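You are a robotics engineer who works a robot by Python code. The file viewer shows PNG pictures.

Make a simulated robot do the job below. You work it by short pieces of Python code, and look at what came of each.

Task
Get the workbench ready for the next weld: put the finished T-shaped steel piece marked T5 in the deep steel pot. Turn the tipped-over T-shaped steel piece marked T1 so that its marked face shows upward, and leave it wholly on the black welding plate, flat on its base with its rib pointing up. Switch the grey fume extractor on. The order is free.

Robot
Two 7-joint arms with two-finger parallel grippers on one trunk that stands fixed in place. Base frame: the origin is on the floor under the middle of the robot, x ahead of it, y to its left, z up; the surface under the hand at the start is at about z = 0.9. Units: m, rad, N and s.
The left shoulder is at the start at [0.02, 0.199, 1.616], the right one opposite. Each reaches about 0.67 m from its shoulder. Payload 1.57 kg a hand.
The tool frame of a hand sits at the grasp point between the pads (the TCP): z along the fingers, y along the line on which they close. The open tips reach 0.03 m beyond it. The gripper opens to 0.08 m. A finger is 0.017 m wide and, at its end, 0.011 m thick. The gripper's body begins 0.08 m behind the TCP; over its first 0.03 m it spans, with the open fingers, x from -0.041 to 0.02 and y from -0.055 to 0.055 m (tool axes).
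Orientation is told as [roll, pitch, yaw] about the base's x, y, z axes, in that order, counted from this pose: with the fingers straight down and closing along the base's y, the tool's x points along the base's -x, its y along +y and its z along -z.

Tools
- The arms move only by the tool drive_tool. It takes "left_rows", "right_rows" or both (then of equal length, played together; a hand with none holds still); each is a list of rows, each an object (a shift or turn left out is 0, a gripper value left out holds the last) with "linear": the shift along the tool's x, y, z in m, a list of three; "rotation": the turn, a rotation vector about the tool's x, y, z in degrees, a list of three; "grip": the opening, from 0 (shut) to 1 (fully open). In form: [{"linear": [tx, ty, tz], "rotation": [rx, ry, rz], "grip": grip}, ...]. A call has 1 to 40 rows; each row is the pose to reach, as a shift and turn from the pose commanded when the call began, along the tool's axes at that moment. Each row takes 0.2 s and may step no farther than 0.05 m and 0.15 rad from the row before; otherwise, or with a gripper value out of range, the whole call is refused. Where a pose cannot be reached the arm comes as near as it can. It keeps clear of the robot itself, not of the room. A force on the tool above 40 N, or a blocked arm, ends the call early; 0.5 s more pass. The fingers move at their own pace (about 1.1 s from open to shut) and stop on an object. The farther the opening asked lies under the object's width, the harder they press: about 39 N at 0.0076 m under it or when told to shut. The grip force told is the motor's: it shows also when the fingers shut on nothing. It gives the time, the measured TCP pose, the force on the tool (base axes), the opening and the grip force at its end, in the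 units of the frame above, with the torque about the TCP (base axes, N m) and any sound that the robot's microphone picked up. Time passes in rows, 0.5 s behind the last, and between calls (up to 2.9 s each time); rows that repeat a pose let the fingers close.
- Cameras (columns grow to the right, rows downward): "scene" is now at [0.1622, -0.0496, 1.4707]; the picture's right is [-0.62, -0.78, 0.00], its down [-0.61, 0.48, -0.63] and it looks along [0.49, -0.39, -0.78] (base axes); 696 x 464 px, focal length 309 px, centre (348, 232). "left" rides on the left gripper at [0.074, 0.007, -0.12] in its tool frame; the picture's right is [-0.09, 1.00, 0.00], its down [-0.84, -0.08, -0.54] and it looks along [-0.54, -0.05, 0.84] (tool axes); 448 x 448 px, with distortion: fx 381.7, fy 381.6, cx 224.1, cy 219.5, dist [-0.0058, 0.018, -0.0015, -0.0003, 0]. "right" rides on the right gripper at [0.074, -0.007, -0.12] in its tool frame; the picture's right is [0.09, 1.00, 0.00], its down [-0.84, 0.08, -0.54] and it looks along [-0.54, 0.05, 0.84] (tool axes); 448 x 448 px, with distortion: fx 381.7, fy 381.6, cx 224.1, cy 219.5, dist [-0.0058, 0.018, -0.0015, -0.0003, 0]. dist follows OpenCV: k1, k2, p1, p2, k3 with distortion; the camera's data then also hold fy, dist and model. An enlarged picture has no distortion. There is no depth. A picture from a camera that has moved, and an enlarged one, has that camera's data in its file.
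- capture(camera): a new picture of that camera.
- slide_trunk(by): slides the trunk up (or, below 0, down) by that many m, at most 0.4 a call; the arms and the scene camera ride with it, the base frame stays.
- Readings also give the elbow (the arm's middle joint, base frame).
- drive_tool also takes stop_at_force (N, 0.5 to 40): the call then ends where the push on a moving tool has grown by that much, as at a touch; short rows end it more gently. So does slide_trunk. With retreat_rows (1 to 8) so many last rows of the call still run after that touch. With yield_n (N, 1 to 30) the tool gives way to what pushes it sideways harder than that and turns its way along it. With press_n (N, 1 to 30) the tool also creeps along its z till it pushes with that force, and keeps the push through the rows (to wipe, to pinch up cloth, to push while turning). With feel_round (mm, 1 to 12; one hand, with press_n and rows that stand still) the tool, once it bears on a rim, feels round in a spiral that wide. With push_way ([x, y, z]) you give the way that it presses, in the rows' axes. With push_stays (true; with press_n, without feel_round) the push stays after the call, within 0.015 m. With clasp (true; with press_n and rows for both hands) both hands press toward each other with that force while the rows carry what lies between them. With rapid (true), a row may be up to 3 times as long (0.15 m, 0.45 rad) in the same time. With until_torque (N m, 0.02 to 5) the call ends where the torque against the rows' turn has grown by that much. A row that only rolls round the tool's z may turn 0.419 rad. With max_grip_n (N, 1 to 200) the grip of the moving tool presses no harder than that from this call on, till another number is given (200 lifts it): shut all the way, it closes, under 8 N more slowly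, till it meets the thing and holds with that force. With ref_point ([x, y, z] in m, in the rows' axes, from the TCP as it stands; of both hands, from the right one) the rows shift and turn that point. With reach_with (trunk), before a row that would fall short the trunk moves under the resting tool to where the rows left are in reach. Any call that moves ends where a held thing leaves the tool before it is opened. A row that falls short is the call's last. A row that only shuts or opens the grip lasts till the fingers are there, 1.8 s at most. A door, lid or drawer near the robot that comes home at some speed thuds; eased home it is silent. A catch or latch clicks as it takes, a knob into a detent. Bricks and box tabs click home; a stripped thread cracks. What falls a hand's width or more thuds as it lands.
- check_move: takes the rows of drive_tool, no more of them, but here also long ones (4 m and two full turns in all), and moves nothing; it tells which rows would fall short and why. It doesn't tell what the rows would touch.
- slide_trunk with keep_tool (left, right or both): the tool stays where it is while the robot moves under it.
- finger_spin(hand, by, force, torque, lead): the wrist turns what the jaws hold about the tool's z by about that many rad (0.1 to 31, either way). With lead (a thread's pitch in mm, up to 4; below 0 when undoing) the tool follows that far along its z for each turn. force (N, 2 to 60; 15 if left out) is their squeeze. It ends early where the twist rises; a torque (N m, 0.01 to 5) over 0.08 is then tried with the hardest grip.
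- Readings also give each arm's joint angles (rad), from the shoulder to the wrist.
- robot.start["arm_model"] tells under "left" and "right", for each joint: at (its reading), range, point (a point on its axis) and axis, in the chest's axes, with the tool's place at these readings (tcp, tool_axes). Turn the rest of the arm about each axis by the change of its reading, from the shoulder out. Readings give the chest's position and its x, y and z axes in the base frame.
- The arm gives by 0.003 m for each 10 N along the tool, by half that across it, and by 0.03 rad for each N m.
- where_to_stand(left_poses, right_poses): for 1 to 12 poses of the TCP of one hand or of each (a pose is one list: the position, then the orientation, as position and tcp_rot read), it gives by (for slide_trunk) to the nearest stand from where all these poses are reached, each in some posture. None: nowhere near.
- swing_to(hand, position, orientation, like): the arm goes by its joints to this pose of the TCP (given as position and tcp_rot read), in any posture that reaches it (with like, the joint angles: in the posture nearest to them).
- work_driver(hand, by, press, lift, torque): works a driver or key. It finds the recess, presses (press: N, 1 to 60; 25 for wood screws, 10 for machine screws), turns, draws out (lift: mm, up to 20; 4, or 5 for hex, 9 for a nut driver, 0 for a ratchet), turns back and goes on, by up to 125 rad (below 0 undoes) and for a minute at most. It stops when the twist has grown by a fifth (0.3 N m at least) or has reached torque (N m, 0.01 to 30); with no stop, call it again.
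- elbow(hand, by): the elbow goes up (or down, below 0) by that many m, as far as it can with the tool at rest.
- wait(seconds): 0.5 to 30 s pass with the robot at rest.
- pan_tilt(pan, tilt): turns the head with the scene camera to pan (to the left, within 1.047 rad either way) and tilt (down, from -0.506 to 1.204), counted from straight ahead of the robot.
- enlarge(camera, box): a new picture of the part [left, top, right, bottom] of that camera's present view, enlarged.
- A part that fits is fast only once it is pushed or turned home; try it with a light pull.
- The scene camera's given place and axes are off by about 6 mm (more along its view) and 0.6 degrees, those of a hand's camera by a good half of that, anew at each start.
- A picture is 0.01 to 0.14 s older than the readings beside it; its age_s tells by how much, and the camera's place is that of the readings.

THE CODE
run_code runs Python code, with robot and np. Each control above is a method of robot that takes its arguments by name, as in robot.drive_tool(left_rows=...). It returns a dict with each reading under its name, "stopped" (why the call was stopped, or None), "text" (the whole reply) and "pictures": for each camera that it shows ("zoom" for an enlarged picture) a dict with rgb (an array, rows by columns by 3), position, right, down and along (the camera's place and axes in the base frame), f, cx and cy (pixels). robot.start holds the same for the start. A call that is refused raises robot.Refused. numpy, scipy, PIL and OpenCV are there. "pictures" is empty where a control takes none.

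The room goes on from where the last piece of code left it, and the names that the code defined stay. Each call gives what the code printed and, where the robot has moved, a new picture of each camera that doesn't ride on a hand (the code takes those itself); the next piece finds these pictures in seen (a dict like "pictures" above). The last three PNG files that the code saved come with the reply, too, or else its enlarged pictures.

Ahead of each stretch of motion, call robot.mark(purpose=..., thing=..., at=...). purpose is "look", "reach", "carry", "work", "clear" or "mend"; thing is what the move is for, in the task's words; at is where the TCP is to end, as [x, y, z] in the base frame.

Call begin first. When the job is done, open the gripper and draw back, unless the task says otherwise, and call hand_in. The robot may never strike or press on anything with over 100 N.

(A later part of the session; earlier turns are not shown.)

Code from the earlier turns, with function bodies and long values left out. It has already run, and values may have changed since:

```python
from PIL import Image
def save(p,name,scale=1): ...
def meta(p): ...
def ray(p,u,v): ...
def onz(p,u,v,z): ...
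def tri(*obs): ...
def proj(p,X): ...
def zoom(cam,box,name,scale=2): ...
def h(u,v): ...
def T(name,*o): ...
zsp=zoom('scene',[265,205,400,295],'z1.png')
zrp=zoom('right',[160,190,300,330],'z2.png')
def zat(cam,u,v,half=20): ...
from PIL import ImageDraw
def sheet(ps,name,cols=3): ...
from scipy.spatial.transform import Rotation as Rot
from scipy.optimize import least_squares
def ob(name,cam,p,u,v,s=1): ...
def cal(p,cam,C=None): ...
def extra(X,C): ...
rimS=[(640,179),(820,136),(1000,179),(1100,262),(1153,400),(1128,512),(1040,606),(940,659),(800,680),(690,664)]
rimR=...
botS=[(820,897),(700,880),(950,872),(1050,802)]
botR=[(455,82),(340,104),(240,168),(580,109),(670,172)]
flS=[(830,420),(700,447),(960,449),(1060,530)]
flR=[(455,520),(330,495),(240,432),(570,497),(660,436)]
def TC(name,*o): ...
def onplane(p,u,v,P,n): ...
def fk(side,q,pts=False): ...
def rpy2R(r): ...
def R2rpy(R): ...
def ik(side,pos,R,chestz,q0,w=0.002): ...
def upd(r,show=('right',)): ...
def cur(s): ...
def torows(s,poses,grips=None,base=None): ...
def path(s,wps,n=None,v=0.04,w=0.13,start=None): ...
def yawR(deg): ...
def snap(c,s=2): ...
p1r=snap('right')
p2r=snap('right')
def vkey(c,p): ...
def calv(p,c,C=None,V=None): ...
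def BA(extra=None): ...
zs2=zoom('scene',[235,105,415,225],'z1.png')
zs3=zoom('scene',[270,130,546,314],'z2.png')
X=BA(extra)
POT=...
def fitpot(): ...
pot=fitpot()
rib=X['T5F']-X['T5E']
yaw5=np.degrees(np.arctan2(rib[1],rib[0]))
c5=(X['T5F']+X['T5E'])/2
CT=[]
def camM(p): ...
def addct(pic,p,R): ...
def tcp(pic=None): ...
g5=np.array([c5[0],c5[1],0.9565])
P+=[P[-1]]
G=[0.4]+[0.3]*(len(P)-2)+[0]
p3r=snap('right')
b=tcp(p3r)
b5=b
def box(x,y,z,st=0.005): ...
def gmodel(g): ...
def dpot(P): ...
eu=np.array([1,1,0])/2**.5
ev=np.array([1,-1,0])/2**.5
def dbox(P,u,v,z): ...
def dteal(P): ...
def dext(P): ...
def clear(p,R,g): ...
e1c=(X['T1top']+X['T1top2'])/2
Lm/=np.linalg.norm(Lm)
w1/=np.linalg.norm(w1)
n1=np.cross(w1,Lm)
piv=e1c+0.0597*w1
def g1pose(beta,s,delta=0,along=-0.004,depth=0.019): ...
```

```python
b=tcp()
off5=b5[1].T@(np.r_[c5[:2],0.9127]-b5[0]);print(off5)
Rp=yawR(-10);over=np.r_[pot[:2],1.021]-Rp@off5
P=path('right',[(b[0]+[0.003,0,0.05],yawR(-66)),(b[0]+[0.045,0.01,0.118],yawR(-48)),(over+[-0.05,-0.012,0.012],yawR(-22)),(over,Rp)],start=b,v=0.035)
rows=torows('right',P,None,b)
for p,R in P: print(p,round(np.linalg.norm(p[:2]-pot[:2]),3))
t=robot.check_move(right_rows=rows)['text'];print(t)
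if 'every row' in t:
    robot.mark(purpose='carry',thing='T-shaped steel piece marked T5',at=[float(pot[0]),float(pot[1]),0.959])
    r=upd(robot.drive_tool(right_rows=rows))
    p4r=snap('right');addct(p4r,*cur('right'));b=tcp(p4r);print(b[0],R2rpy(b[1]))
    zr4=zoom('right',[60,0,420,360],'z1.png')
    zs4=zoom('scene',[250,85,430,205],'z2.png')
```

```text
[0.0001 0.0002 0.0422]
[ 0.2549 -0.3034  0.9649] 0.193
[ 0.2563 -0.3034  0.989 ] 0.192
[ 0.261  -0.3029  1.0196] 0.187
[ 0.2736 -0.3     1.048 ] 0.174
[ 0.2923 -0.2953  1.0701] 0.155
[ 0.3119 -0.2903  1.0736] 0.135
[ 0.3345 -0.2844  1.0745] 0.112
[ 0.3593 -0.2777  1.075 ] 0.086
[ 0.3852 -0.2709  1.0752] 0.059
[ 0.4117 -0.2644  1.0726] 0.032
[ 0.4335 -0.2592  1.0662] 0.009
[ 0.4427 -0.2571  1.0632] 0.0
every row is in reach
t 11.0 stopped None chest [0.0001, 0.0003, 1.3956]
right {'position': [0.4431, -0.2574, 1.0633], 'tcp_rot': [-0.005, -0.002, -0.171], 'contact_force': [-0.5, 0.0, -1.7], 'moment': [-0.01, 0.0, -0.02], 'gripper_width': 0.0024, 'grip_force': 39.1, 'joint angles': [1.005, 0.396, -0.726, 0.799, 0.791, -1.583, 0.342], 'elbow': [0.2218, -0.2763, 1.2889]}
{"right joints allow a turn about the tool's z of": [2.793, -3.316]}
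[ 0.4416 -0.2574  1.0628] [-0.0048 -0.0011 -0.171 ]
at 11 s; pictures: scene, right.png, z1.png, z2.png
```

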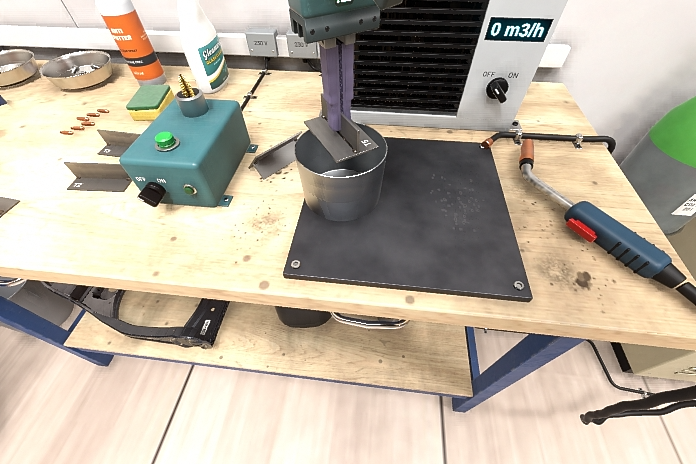

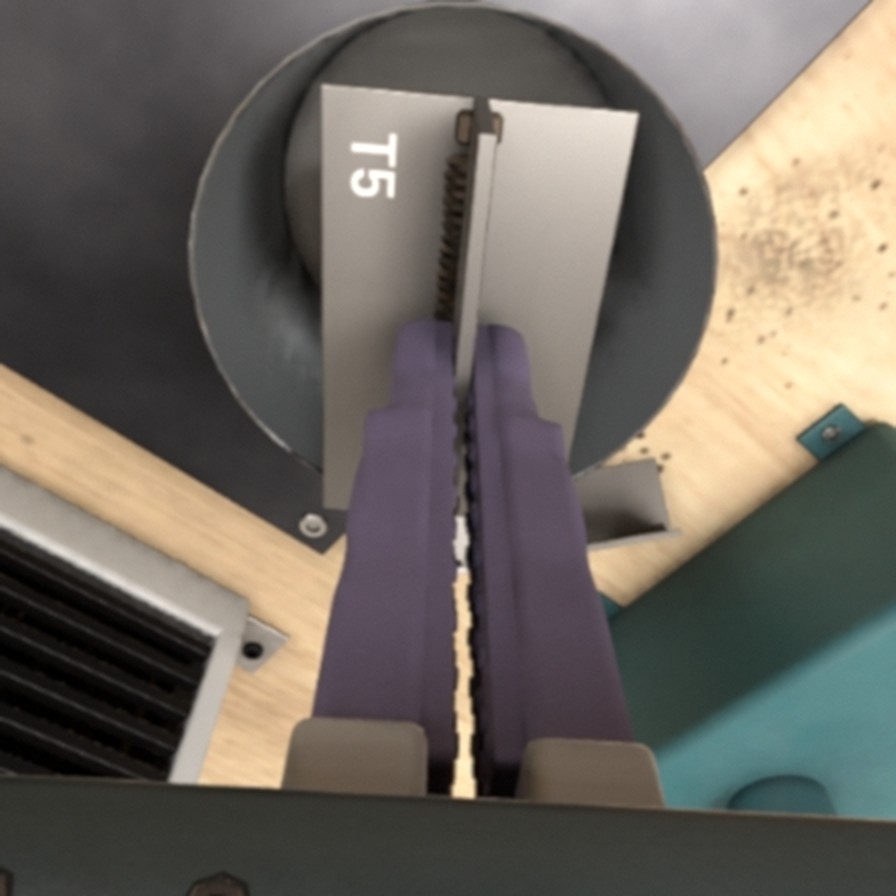

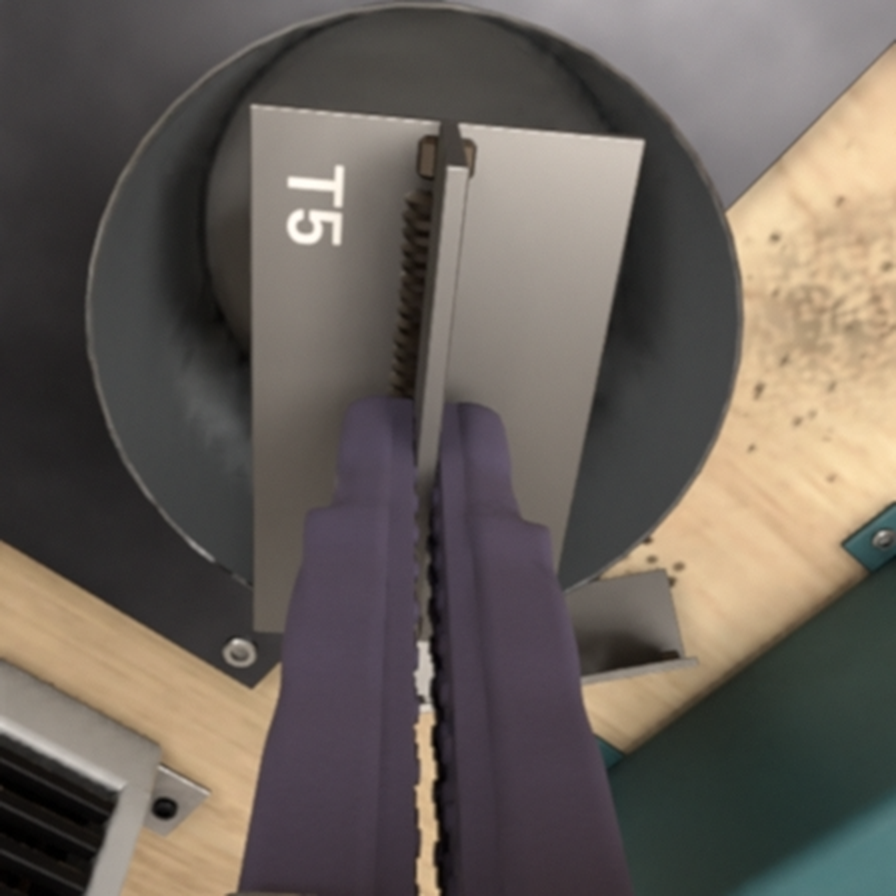

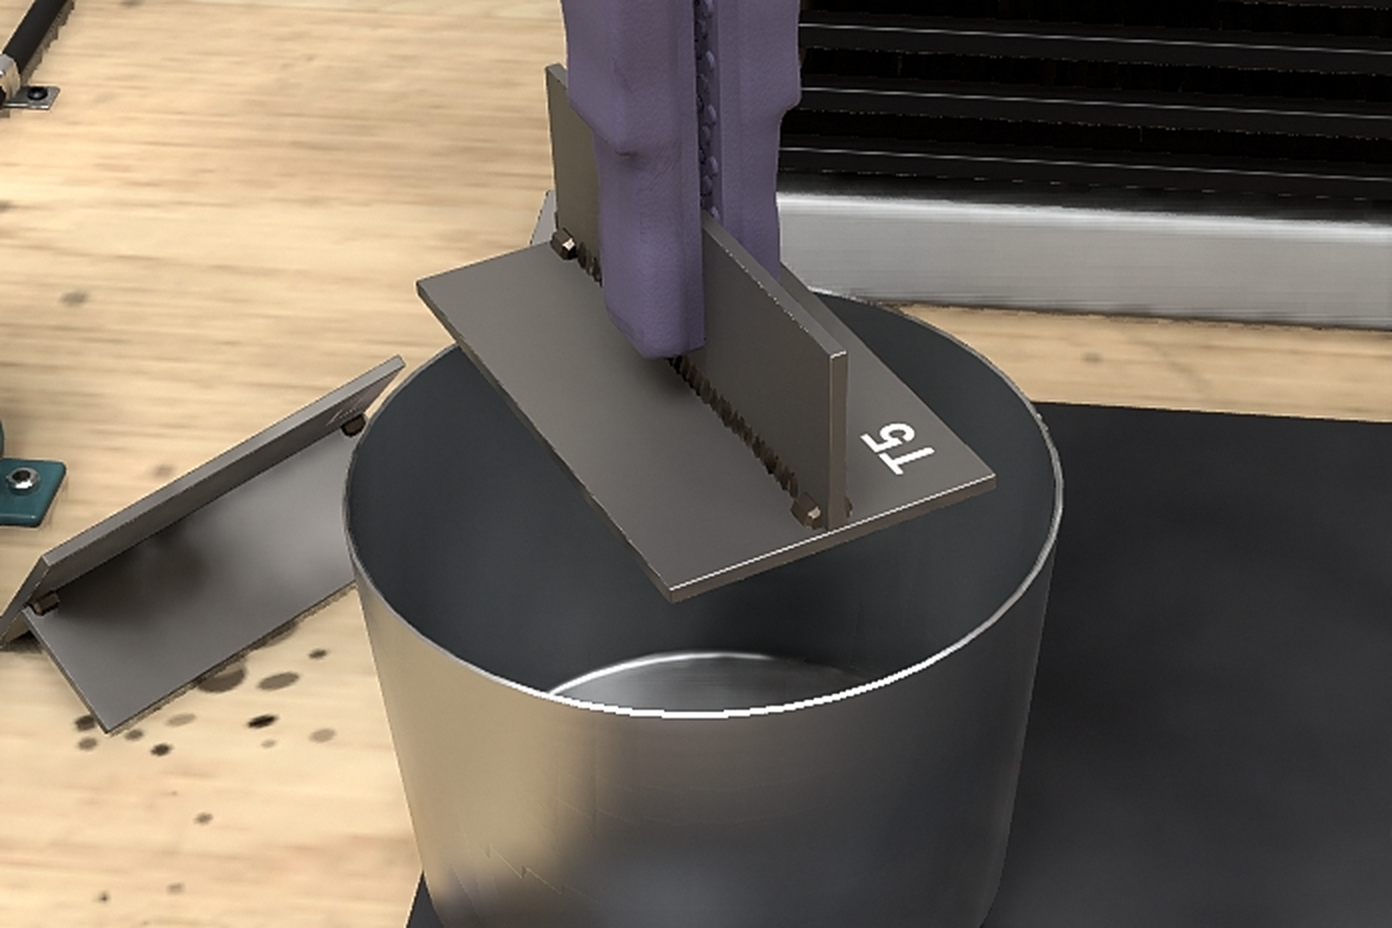

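```python
def circ(P):
    P=np.array(P);s=least_squares(lambda x:np.linalg.norm(P[:,:2]-x[:2],axis=1)-x[2],[*P[:,:2].mean(0),.06]);return s.x,np.abs(s.fun).max()
qr=cal(zr4,'right');qs=cal(zs4,'scene')
print('rim hand',circ([onz(qr,*h(*uv),1.003) for uv in[(420,4),(280,34),(160,122),(100,235),(89,330),(120,450),(205,552),(570,42),(680,140),(741,310),(712,440),(640,545),(580,586)]]))
print('rim scene',circ([onz(qs,*h(*uv),1.003) for uv in[(445,355),(370,420),(346,495),(372,590),(470,666),(580,702),(700,714),(850,693),(980,628),(1059,490),(1020,392),(920,322),(830,293)]]))
zt=b[0][2]-0.0392
a_,b_,d_=[onz(qr,*h(*uv),zt) for uv in[(251,104),(644,140),(255,631)]];print('hand',a_,b_,d_,(b_+d_)/2,np.linalg.norm(b_-d_)/2)
a_,b_,c_=[onz(qs,*h(*uv),zt) for uv in[(996,475),(671,590),(417,284)]];print('scene',a_,b_,c_,(a_+c_)/2,np.linalg.norm(a_-c_)/2)
TC('A',('right',zr4,251,104),('scene',zs4,996,475));TC('B',('right',zr4,644,140),('scene',zs4,671,590))
print(onz(qr,*h(240,653),.9167),X['boltFL']);print(onz(qr,*h(884,540),.9077),X['tab1'])
zsk2=zoom('scene',[450,55,558,145],'z1.png')
```

```text
rim hand (array([ 0.441 , -0.2585,  0.063 ]), np.float64(0.0005742373875050055))
rim scene (array([ 0.4426, -0.2565,  0.0632]), np.float64(0.0008397596163985249))
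hand [ 0.3877 -0.2785  1.0236] [ 0.3976 -0.2198  1.0236] [ 0.4862 -0.295   1.0236] [ 0.4419 -0.2574  1.0236] 0.05807391879860782
scene [ 0.3899 -0.2774  1.0236] [ 0.3994 -0.2181  1.0236] [ 0.4969 -0.2343  1.0236] [ 0.4434 -0.2559  1.0236] 0.05769557227947821
A [ 0.3884 -0.2775  1.0244] [0.0011, 0.0011]
B [ 0.3986 -0.2189  1.0232] [0.0012, 0.0012]
[ 0.5769 -0.3319  0.9167] [ 0.5794 -0.3307  0.9167]
[ 0.5525 -0.1096  0.9077] [ 0.5547 -0.107   0.9077]
at 11 s; pictures: z1.png
```

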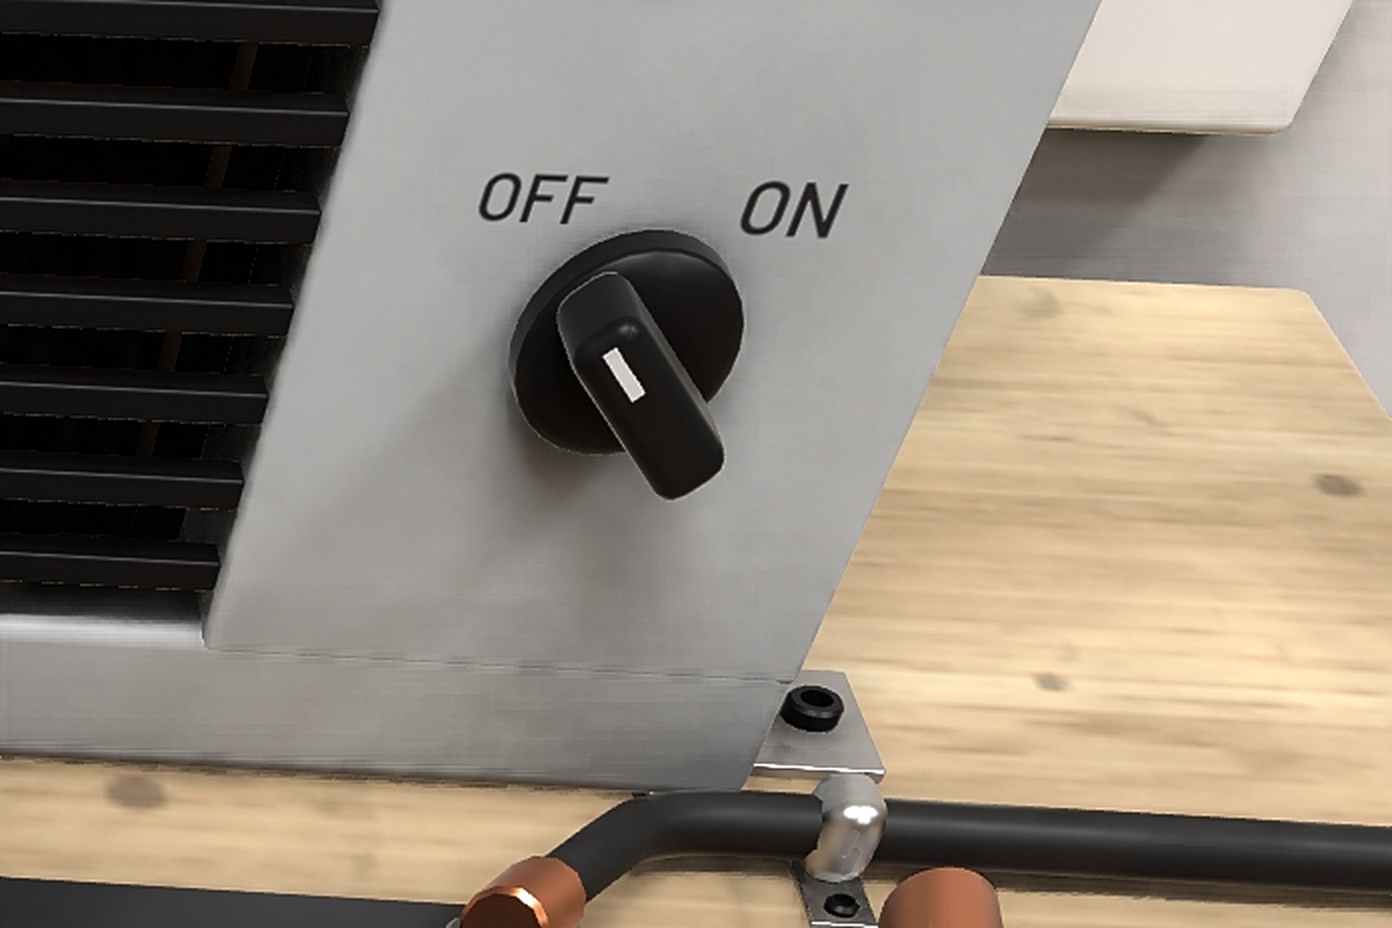

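```python
r=upd(robot.slide_trunk(by=-0.106,stop_at_force=3.5))
p5r=snap('right');addct(p5r,*cur('right'));b=tcp(p5r);print(b[0],R2rpy(b[1]))
```

```text
t 14.9 stopped the force on the tool changed by as much as was asked; the commanded pose is now the measured one chest [-0.0009, 0.0006, 1.3516]
right {'position': [0.4422, -0.2559, 1.0155], 'tcp_rot': [-0.005, 0.0, -0.172], 'contact_force': [-0.6, -0.3, -5.1], 'moment': [0.01, 0.0, 0.03], 'gripper_width': 0.0024, 'grip_force': 39.1, 'joint angles': [1.0, 0.393, -0.726, 0.792, 0.791, -1.574, 0.342], 'elbow': [0.2242, -0.2757, 1.2448]}
[ 0.4415 -0.2556  1.0154] [-0.003   0.0014 -0.1722]
at 15 s; pictures: scene, right.png
```

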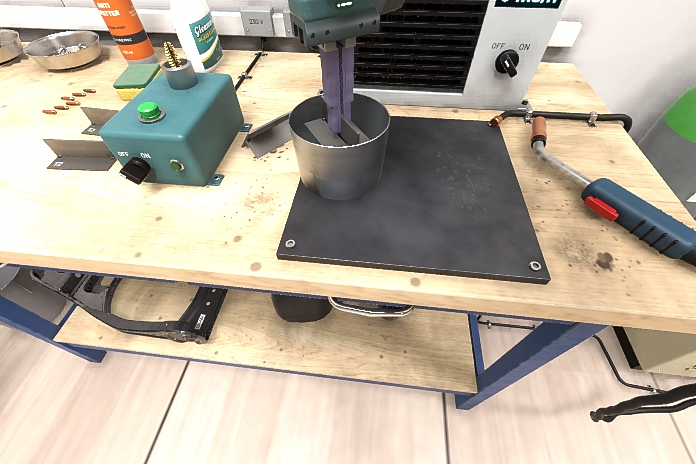

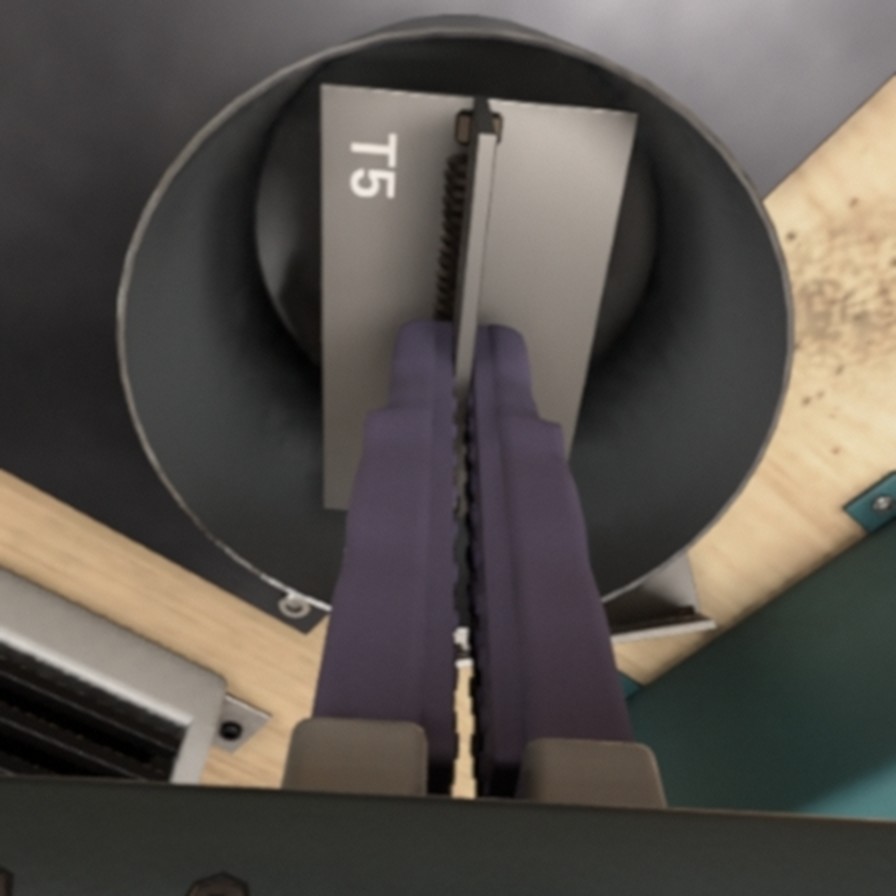

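```python
print(r['text'])
zs5p=zoom('scene',[250,85,430,205],'z1.png')
zr5p=zoom('right',[45,0,405,360],'z2.png')
qs=cal(zs5p,'scene')
im=Image.open('z1.png');d=ImageDraw.Draw(im)
for z,R in[(pot[2],pot[3]),(.9128,pot[4])]:
    for t in np.linspace(0,2*np.pi,60):
        u,v=proj(qs,[pot[0]+R*np.cos(t),pot[1]+R*np.sin(t),z])[0]*2+.5;d.ellipse([u-2,v-2,u+2,v+2],fill='red')
im.save('z1.png')
print(robot.capture(camera='scene')['text'])
```

```text
time: 14.9
left_position: [0.2299, 0.2806, 1.0327]
left_tcp_rot: [-0.003, 0.001, 0.089]
left_contact_force: [0.6, 0.1, 1.4]
left_moment: [0.03, 0.0, 0.0]
left_gripper_width: 0.0802
left_grip_force: 0.0
left_joint angles: [0.749, 1.368, -1.19, 2.229, 1.182, -1.33, 0.965]
left_elbow: [0.076, 0.4253, 1.3034]
right_position: [0.4422, -0.2559, 1.0155]
right_tcp_rot: [-0.005, 0.0, -0.172]
right_contact_force: [-0.6, -0.3, -5.1]
right_moment: [0.01, 0.0, 0.03]
right_gripper_width: 0.0024
right_grip_force: 39.1
right_joint angles: [1.0, 0.393, -0.726, 0.792, 0.791, -1.574, 0.342]
right_elbow: [0.2242, -0.2757, 1.2448]
trunk travel left (down, up): [-0.726, 0.514]
chest position: [-0.0009, 0.0006, 1.3516]
chest axes: [[1.0, 0.0, -0.0003], [0.0, 1.0, 0.0003], [0.0003, -0.0003, 1.0]]
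head pan, tilt: [-0.672, 0.892]
stopped: the force on the tool changed by as much as was asked; the commanded pose is now the measured one
taken
at 15 s; pictures: z2.png, z1.png
```

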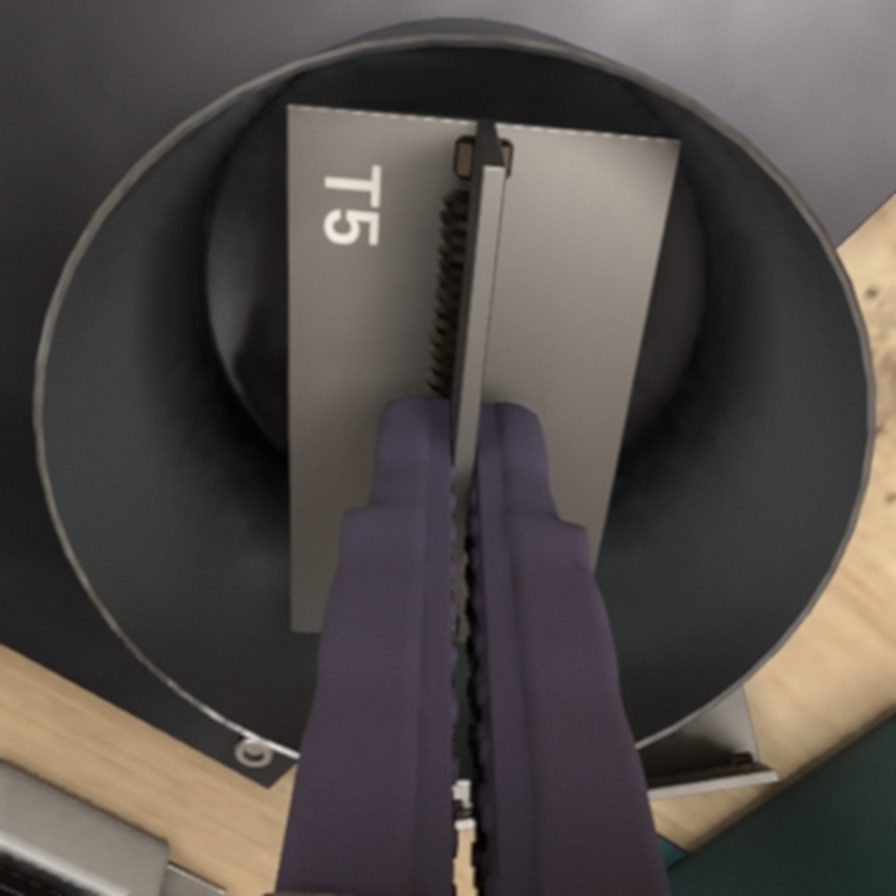

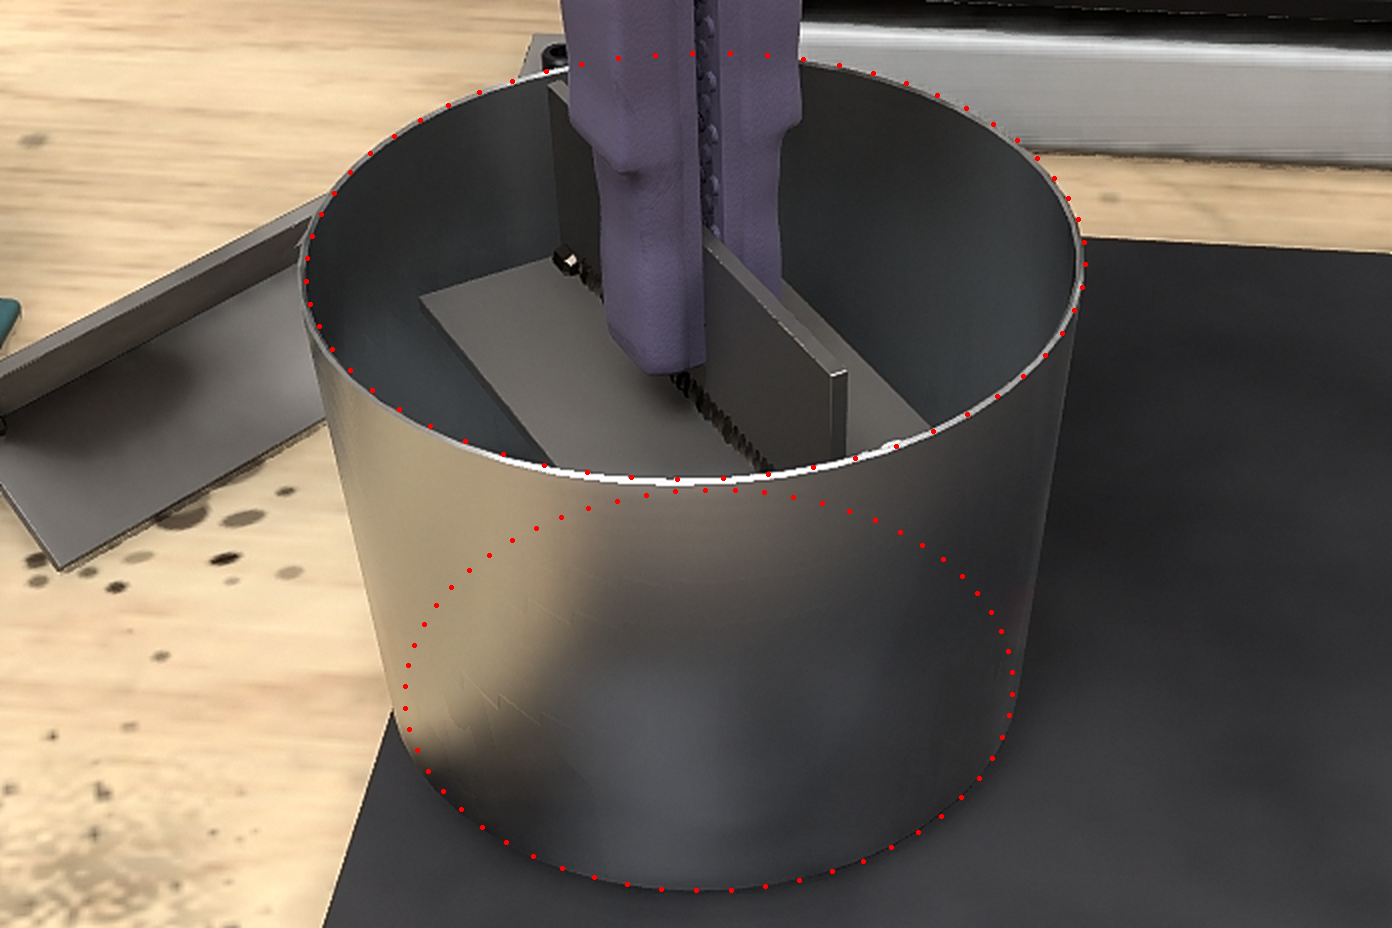

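```python
b=tcp();cW=b[0]+b[1]@off5;print(cW)
Rp=yawR(-10)
def tilt5(phi,c):
    R=Rot.from_rotvec(-Rp[:,1]*np.radians(phi)).as_matrix()@Rp
    return np.array(c)-R@off5,R
print(tilt5(30,cW)[1][:,2])
P=[tilt5(f*4,cW+[0,0,0.005*f]) for f in(0.25,0.5,0.75,1)]
robot.mark(purpose='mend',thing='T-shaped steel piece marked T5',at=P[-1][0].tolist())
r=upd(robot.drive_tool(right_rows=torows('right',P,None,b)))
def potview():
    z=zoom('scene',[250,85,430,205],'z1.png');qs=cal(z,'scene')
    im=Image.open('z1.png');d=ImageDraw.Draw(im)
    for zz,R in[(pot[2],pot[3]),(.9128,pot[4])]:
        for t in np.linspace(0,2*np.pi,60):
            u,v=proj(qs,[pot[0]+R*np.cos(t),pot[1]+R*np.sin(t),zz])[0]*2+.5;d.ellipse([u-2,v-2,u+2,v+2],fill='red')
    im.save('z1.png');return z
zs6=potview();p6r=snap('right');addct(p6r,*cur('right'));b=tcp(p6r);print(b[0],R2rpy(b[1]),b[0]+b[1]@off5)
```

```text
[ 0.4414 -0.2555  0.9732]
[ 0.4924 -0.0868 -0.866 ]
t 16.2 stopped None chest [-0.0009, 0.0006, 1.3514]
right {'position': [0.4379, -0.2561, 1.0223], 'tcp_rot': [0.002, -0.07, -0.172], 'contact_force': [-0.1, -0.5, -4.5], 'moment': [-0.01, 0.0, -0.02], 'gripper_width': 0.0024, 'grip_force': 38.8, 'joint angles': [0.909, 0.478, -0.703, 1.037, 0.787, -1.59, 0.436], 'elbow': [0.2057, -0.2938, 1.2281]}
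{"right joints allow a turn about the tool's z of": [3.316, -3.491]}
[ 0.4396 -0.2564  1.0226] [ 0.0009 -0.07   -0.1731] [ 0.4424 -0.2567  0.9804]
at 16 s; pictures: scene, z1.png, right.png
```

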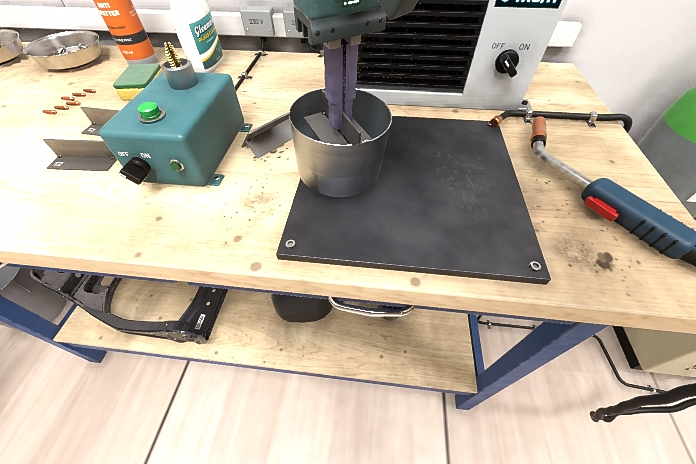

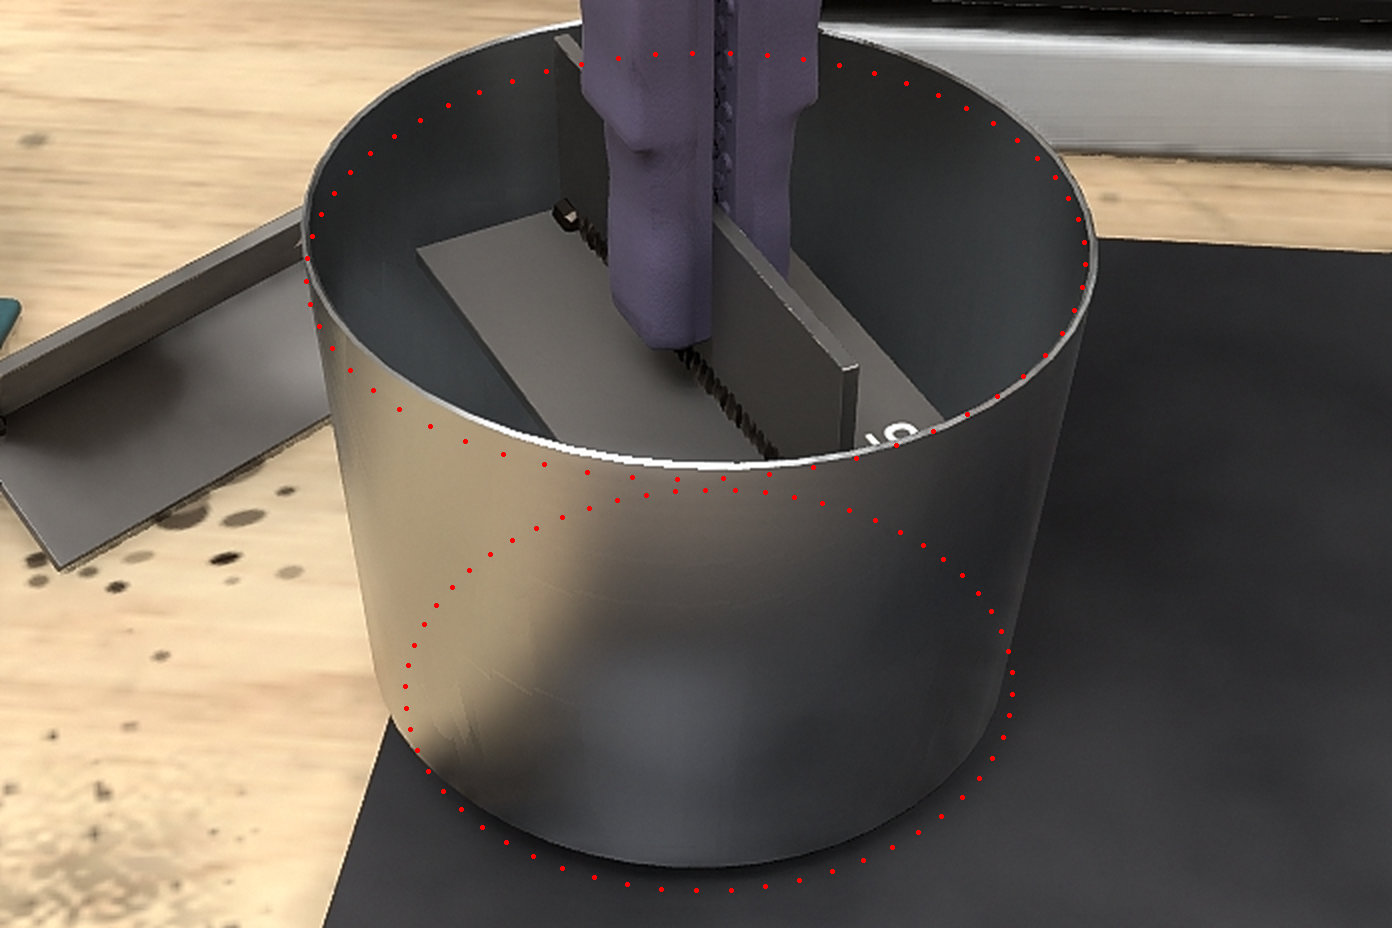

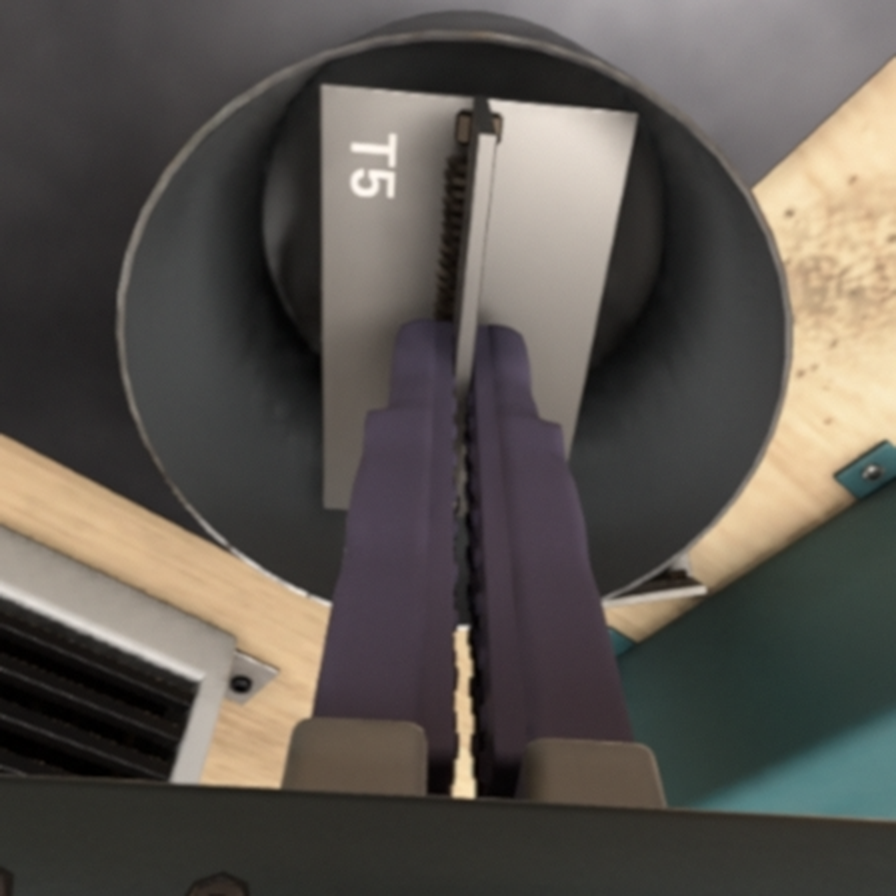

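```python
b=tcp();fw=-Rp[:,0]
pc=np.array([0.4410,-0.2570,0.0])
def byfar(phi,xf,zf):
    f=np.radians(phi);return tilt5(phi,pc+fw*(xf-0.0498*np.cos(f))+[0,0,zf-0.0498*np.sin(f)])
cc=b[0]+b[1]@(off5+[-0.0498,0,0]);print((cc-pc)@fw,cc[2])
P=[byfar(*a) for a in[(4,.0508,.9815),(4.5,.0503,.979),(5.5,.050,.977),(7,.0498,.976),(9,.0496,.9755),(11,.0495,.9755),(13,.0493,.9755),(15,.0491,.9755),(17,.049,.9755)]]
robot.mark(purpose='mend',thing='T-shaped steel piece marked T5',at=P[-1][0].tolist())
r=upd(robot.drive_tool(right_rows=torows('right',P,None,b),stop_at_force=20))
zs7=potview();p7r=snap('right');addct(p7r,*cur('right'));b=tcp(p7r);print(b[0],R2rpy(b[1]),b[0]+b[1]@off5)
```

```text
0.05101443258765481 0.9839166855556634
t 18.5 stopped None chest [-0.0009, 0.0006, 1.3514]
right {'position': [0.4293, -0.2541, 1.0009], 'tcp_rot': [-0.005, -0.298, -0.177], 'contact_force': [-0.2, -0.1, -2.6], 'moment': [0.0, 0.05, -0.01], 'gripper_width': 0.0024, 'grip_force': 39.0, 'joint angles': [0.656, 0.609, -0.688, 1.426, 0.654, -1.419, 0.635], 'elbow': [0.1627, -0.3238, 1.2025]}
{"right joints allow a turn about the tool's z of": [3.316, -4.014]}
[ 0.4286 -0.2557  1.0007] [-0.0026 -0.2975 -0.1797] [ 0.4407 -0.2579  0.9603]
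at 18 s; pictures: scene, z1.png, right.png
```

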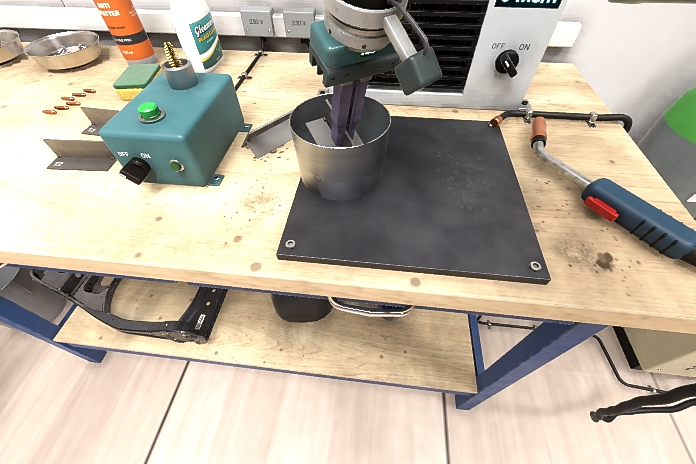

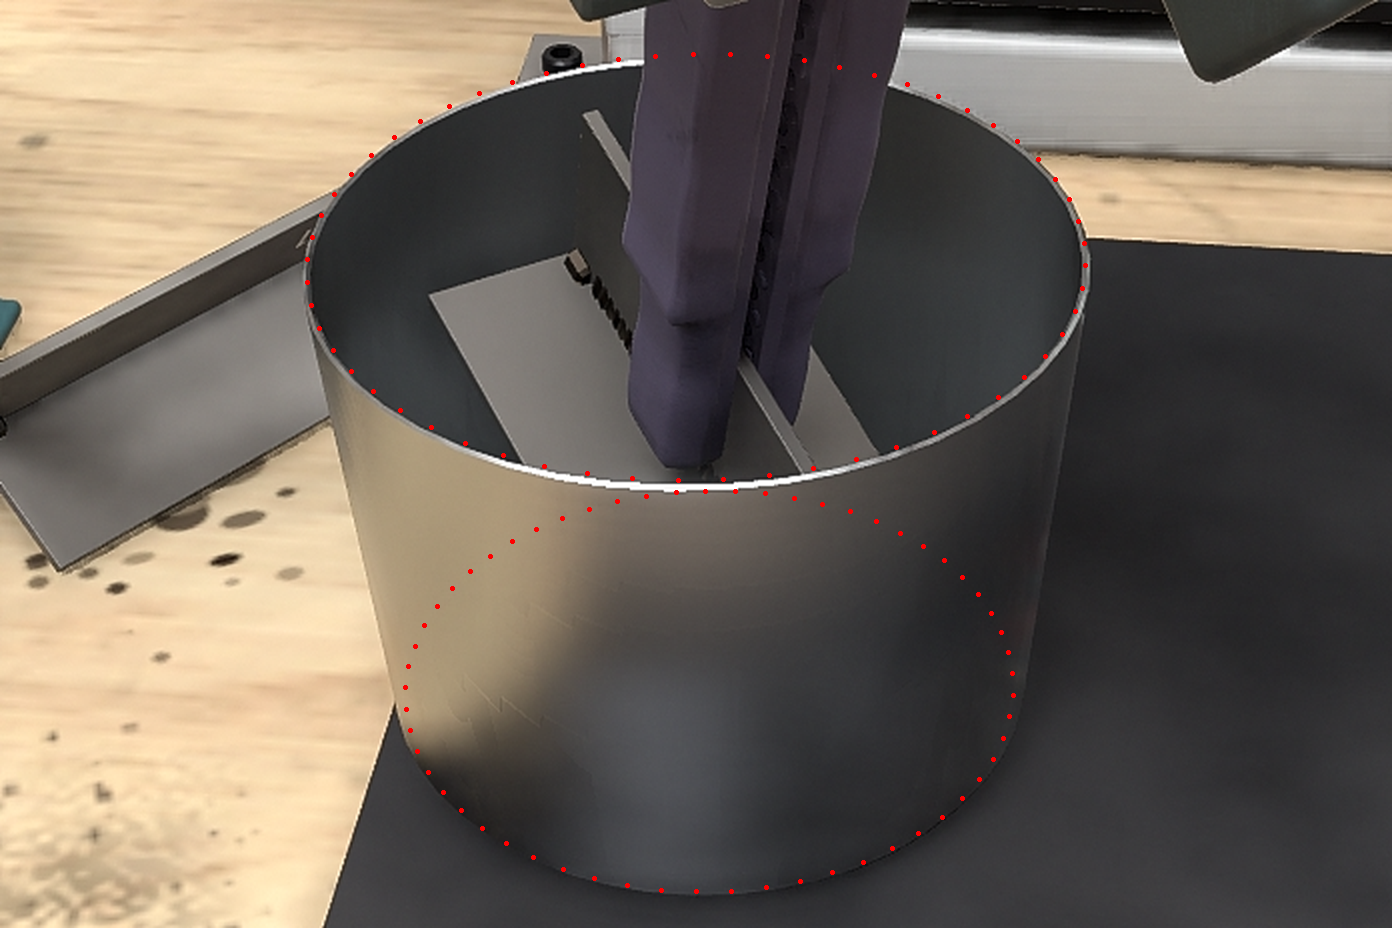

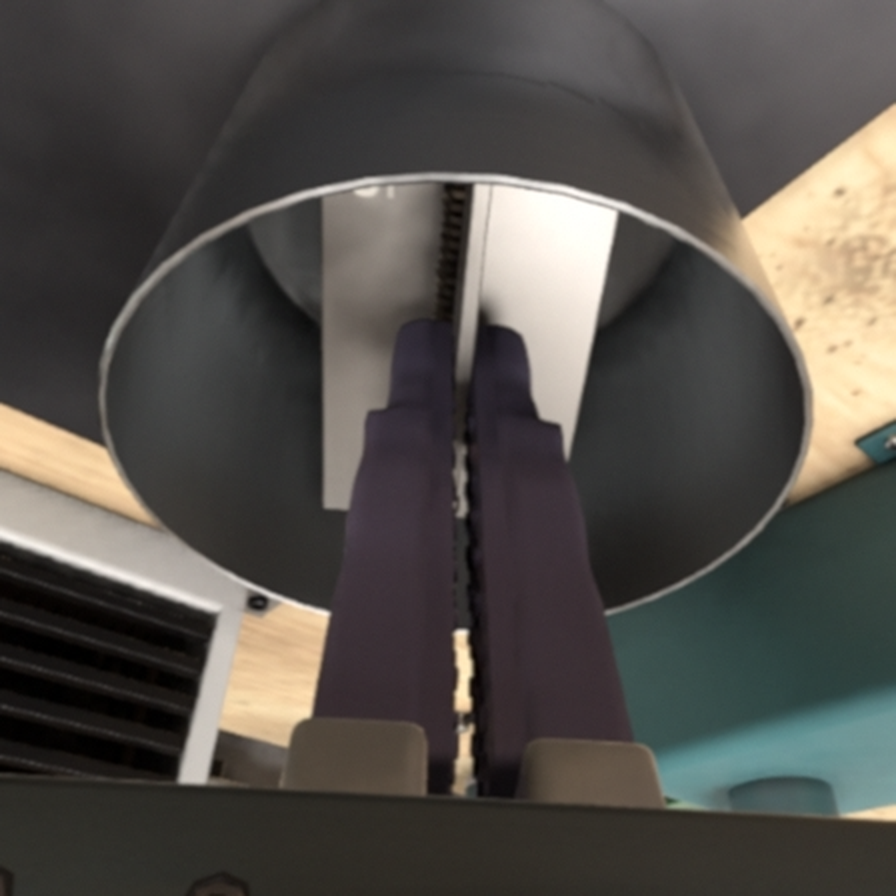

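```python
qr=cal(p7r,'right')
cr,_=circ([onz(qr,*h(*uv),1.003) for uv in[(440,178),(300,195),(200,240),(130,305),(103,390),(130,490),(230,574),(320,609),(560,188),(700,244),(780,320),(809,410),(780,505),(690,578),(615,610)]]);print(cr,_)
pc=np.r_[cr[:2],0]
b=tcp()
P=[byfar(*a) for a in[(19.5,.0488,.975),(23,.0485,.974),(26.5,.0483,.9725),(28.5,.0482,.971),(29,.0482,.9685),(29,.0482,.9665),(29,.0482,.9648),(29,.0482,.9633)]]
robot.mark(purpose='carry',thing='T-shaped steel piece marked T5',at=P[-1][0].tolist())
r=upd(robot.drive_tool(right_rows=torows('right',P,None,b),stop_at_force=3))
zs8=potview();p8r=snap('right');addct(p8r,*cur('right'));b=tcp(p8r);print(b[0],R2rpy(b[1]),b[0]+b[1]@(off5+[.0498,0,0]))
```

```text
[ 0.4388 -0.2578  0.0626] 0.0007378195380575159
t 20.9 stopped stopped in row 8 (right hand): the force on the tool changed by as much as was asked; the commanded pose now lies on the row's line, as far along as the tool got chest [-0.0008, 0.0006, 1.3514]
right {'position': [0.4242, -0.2538, 0.9789], 'tcp_rot': [0.0, -0.503, -0.174], 'contact_force': [-0.1, 0.0, -2.5], 'moment': [0.01, 0.04, -0.04], 'gripper_width': 0.0024, 'grip_force': 38.8, 'joint angles': [0.459, 0.663, -0.693, 1.578, 0.447, -1.19, 0.771], 'elbow': [0.1276, -0.3325, 1.1817]}
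{"right joints allow a turn about the tool's z of": [3.142, -4.887], 'stopped in row 8 (right hand)': "the force on the tool changed by as much as was asked; the commanded pose now lies on the row's line, as far along as the tool got"}
[ 0.4252 -0.2545  0.9771] [ 0.0032 -0.5011 -0.1737] [ 0.4021 -0.2501  0.9161]
at 21 s; pictures: scene, z1.png, right.png
```

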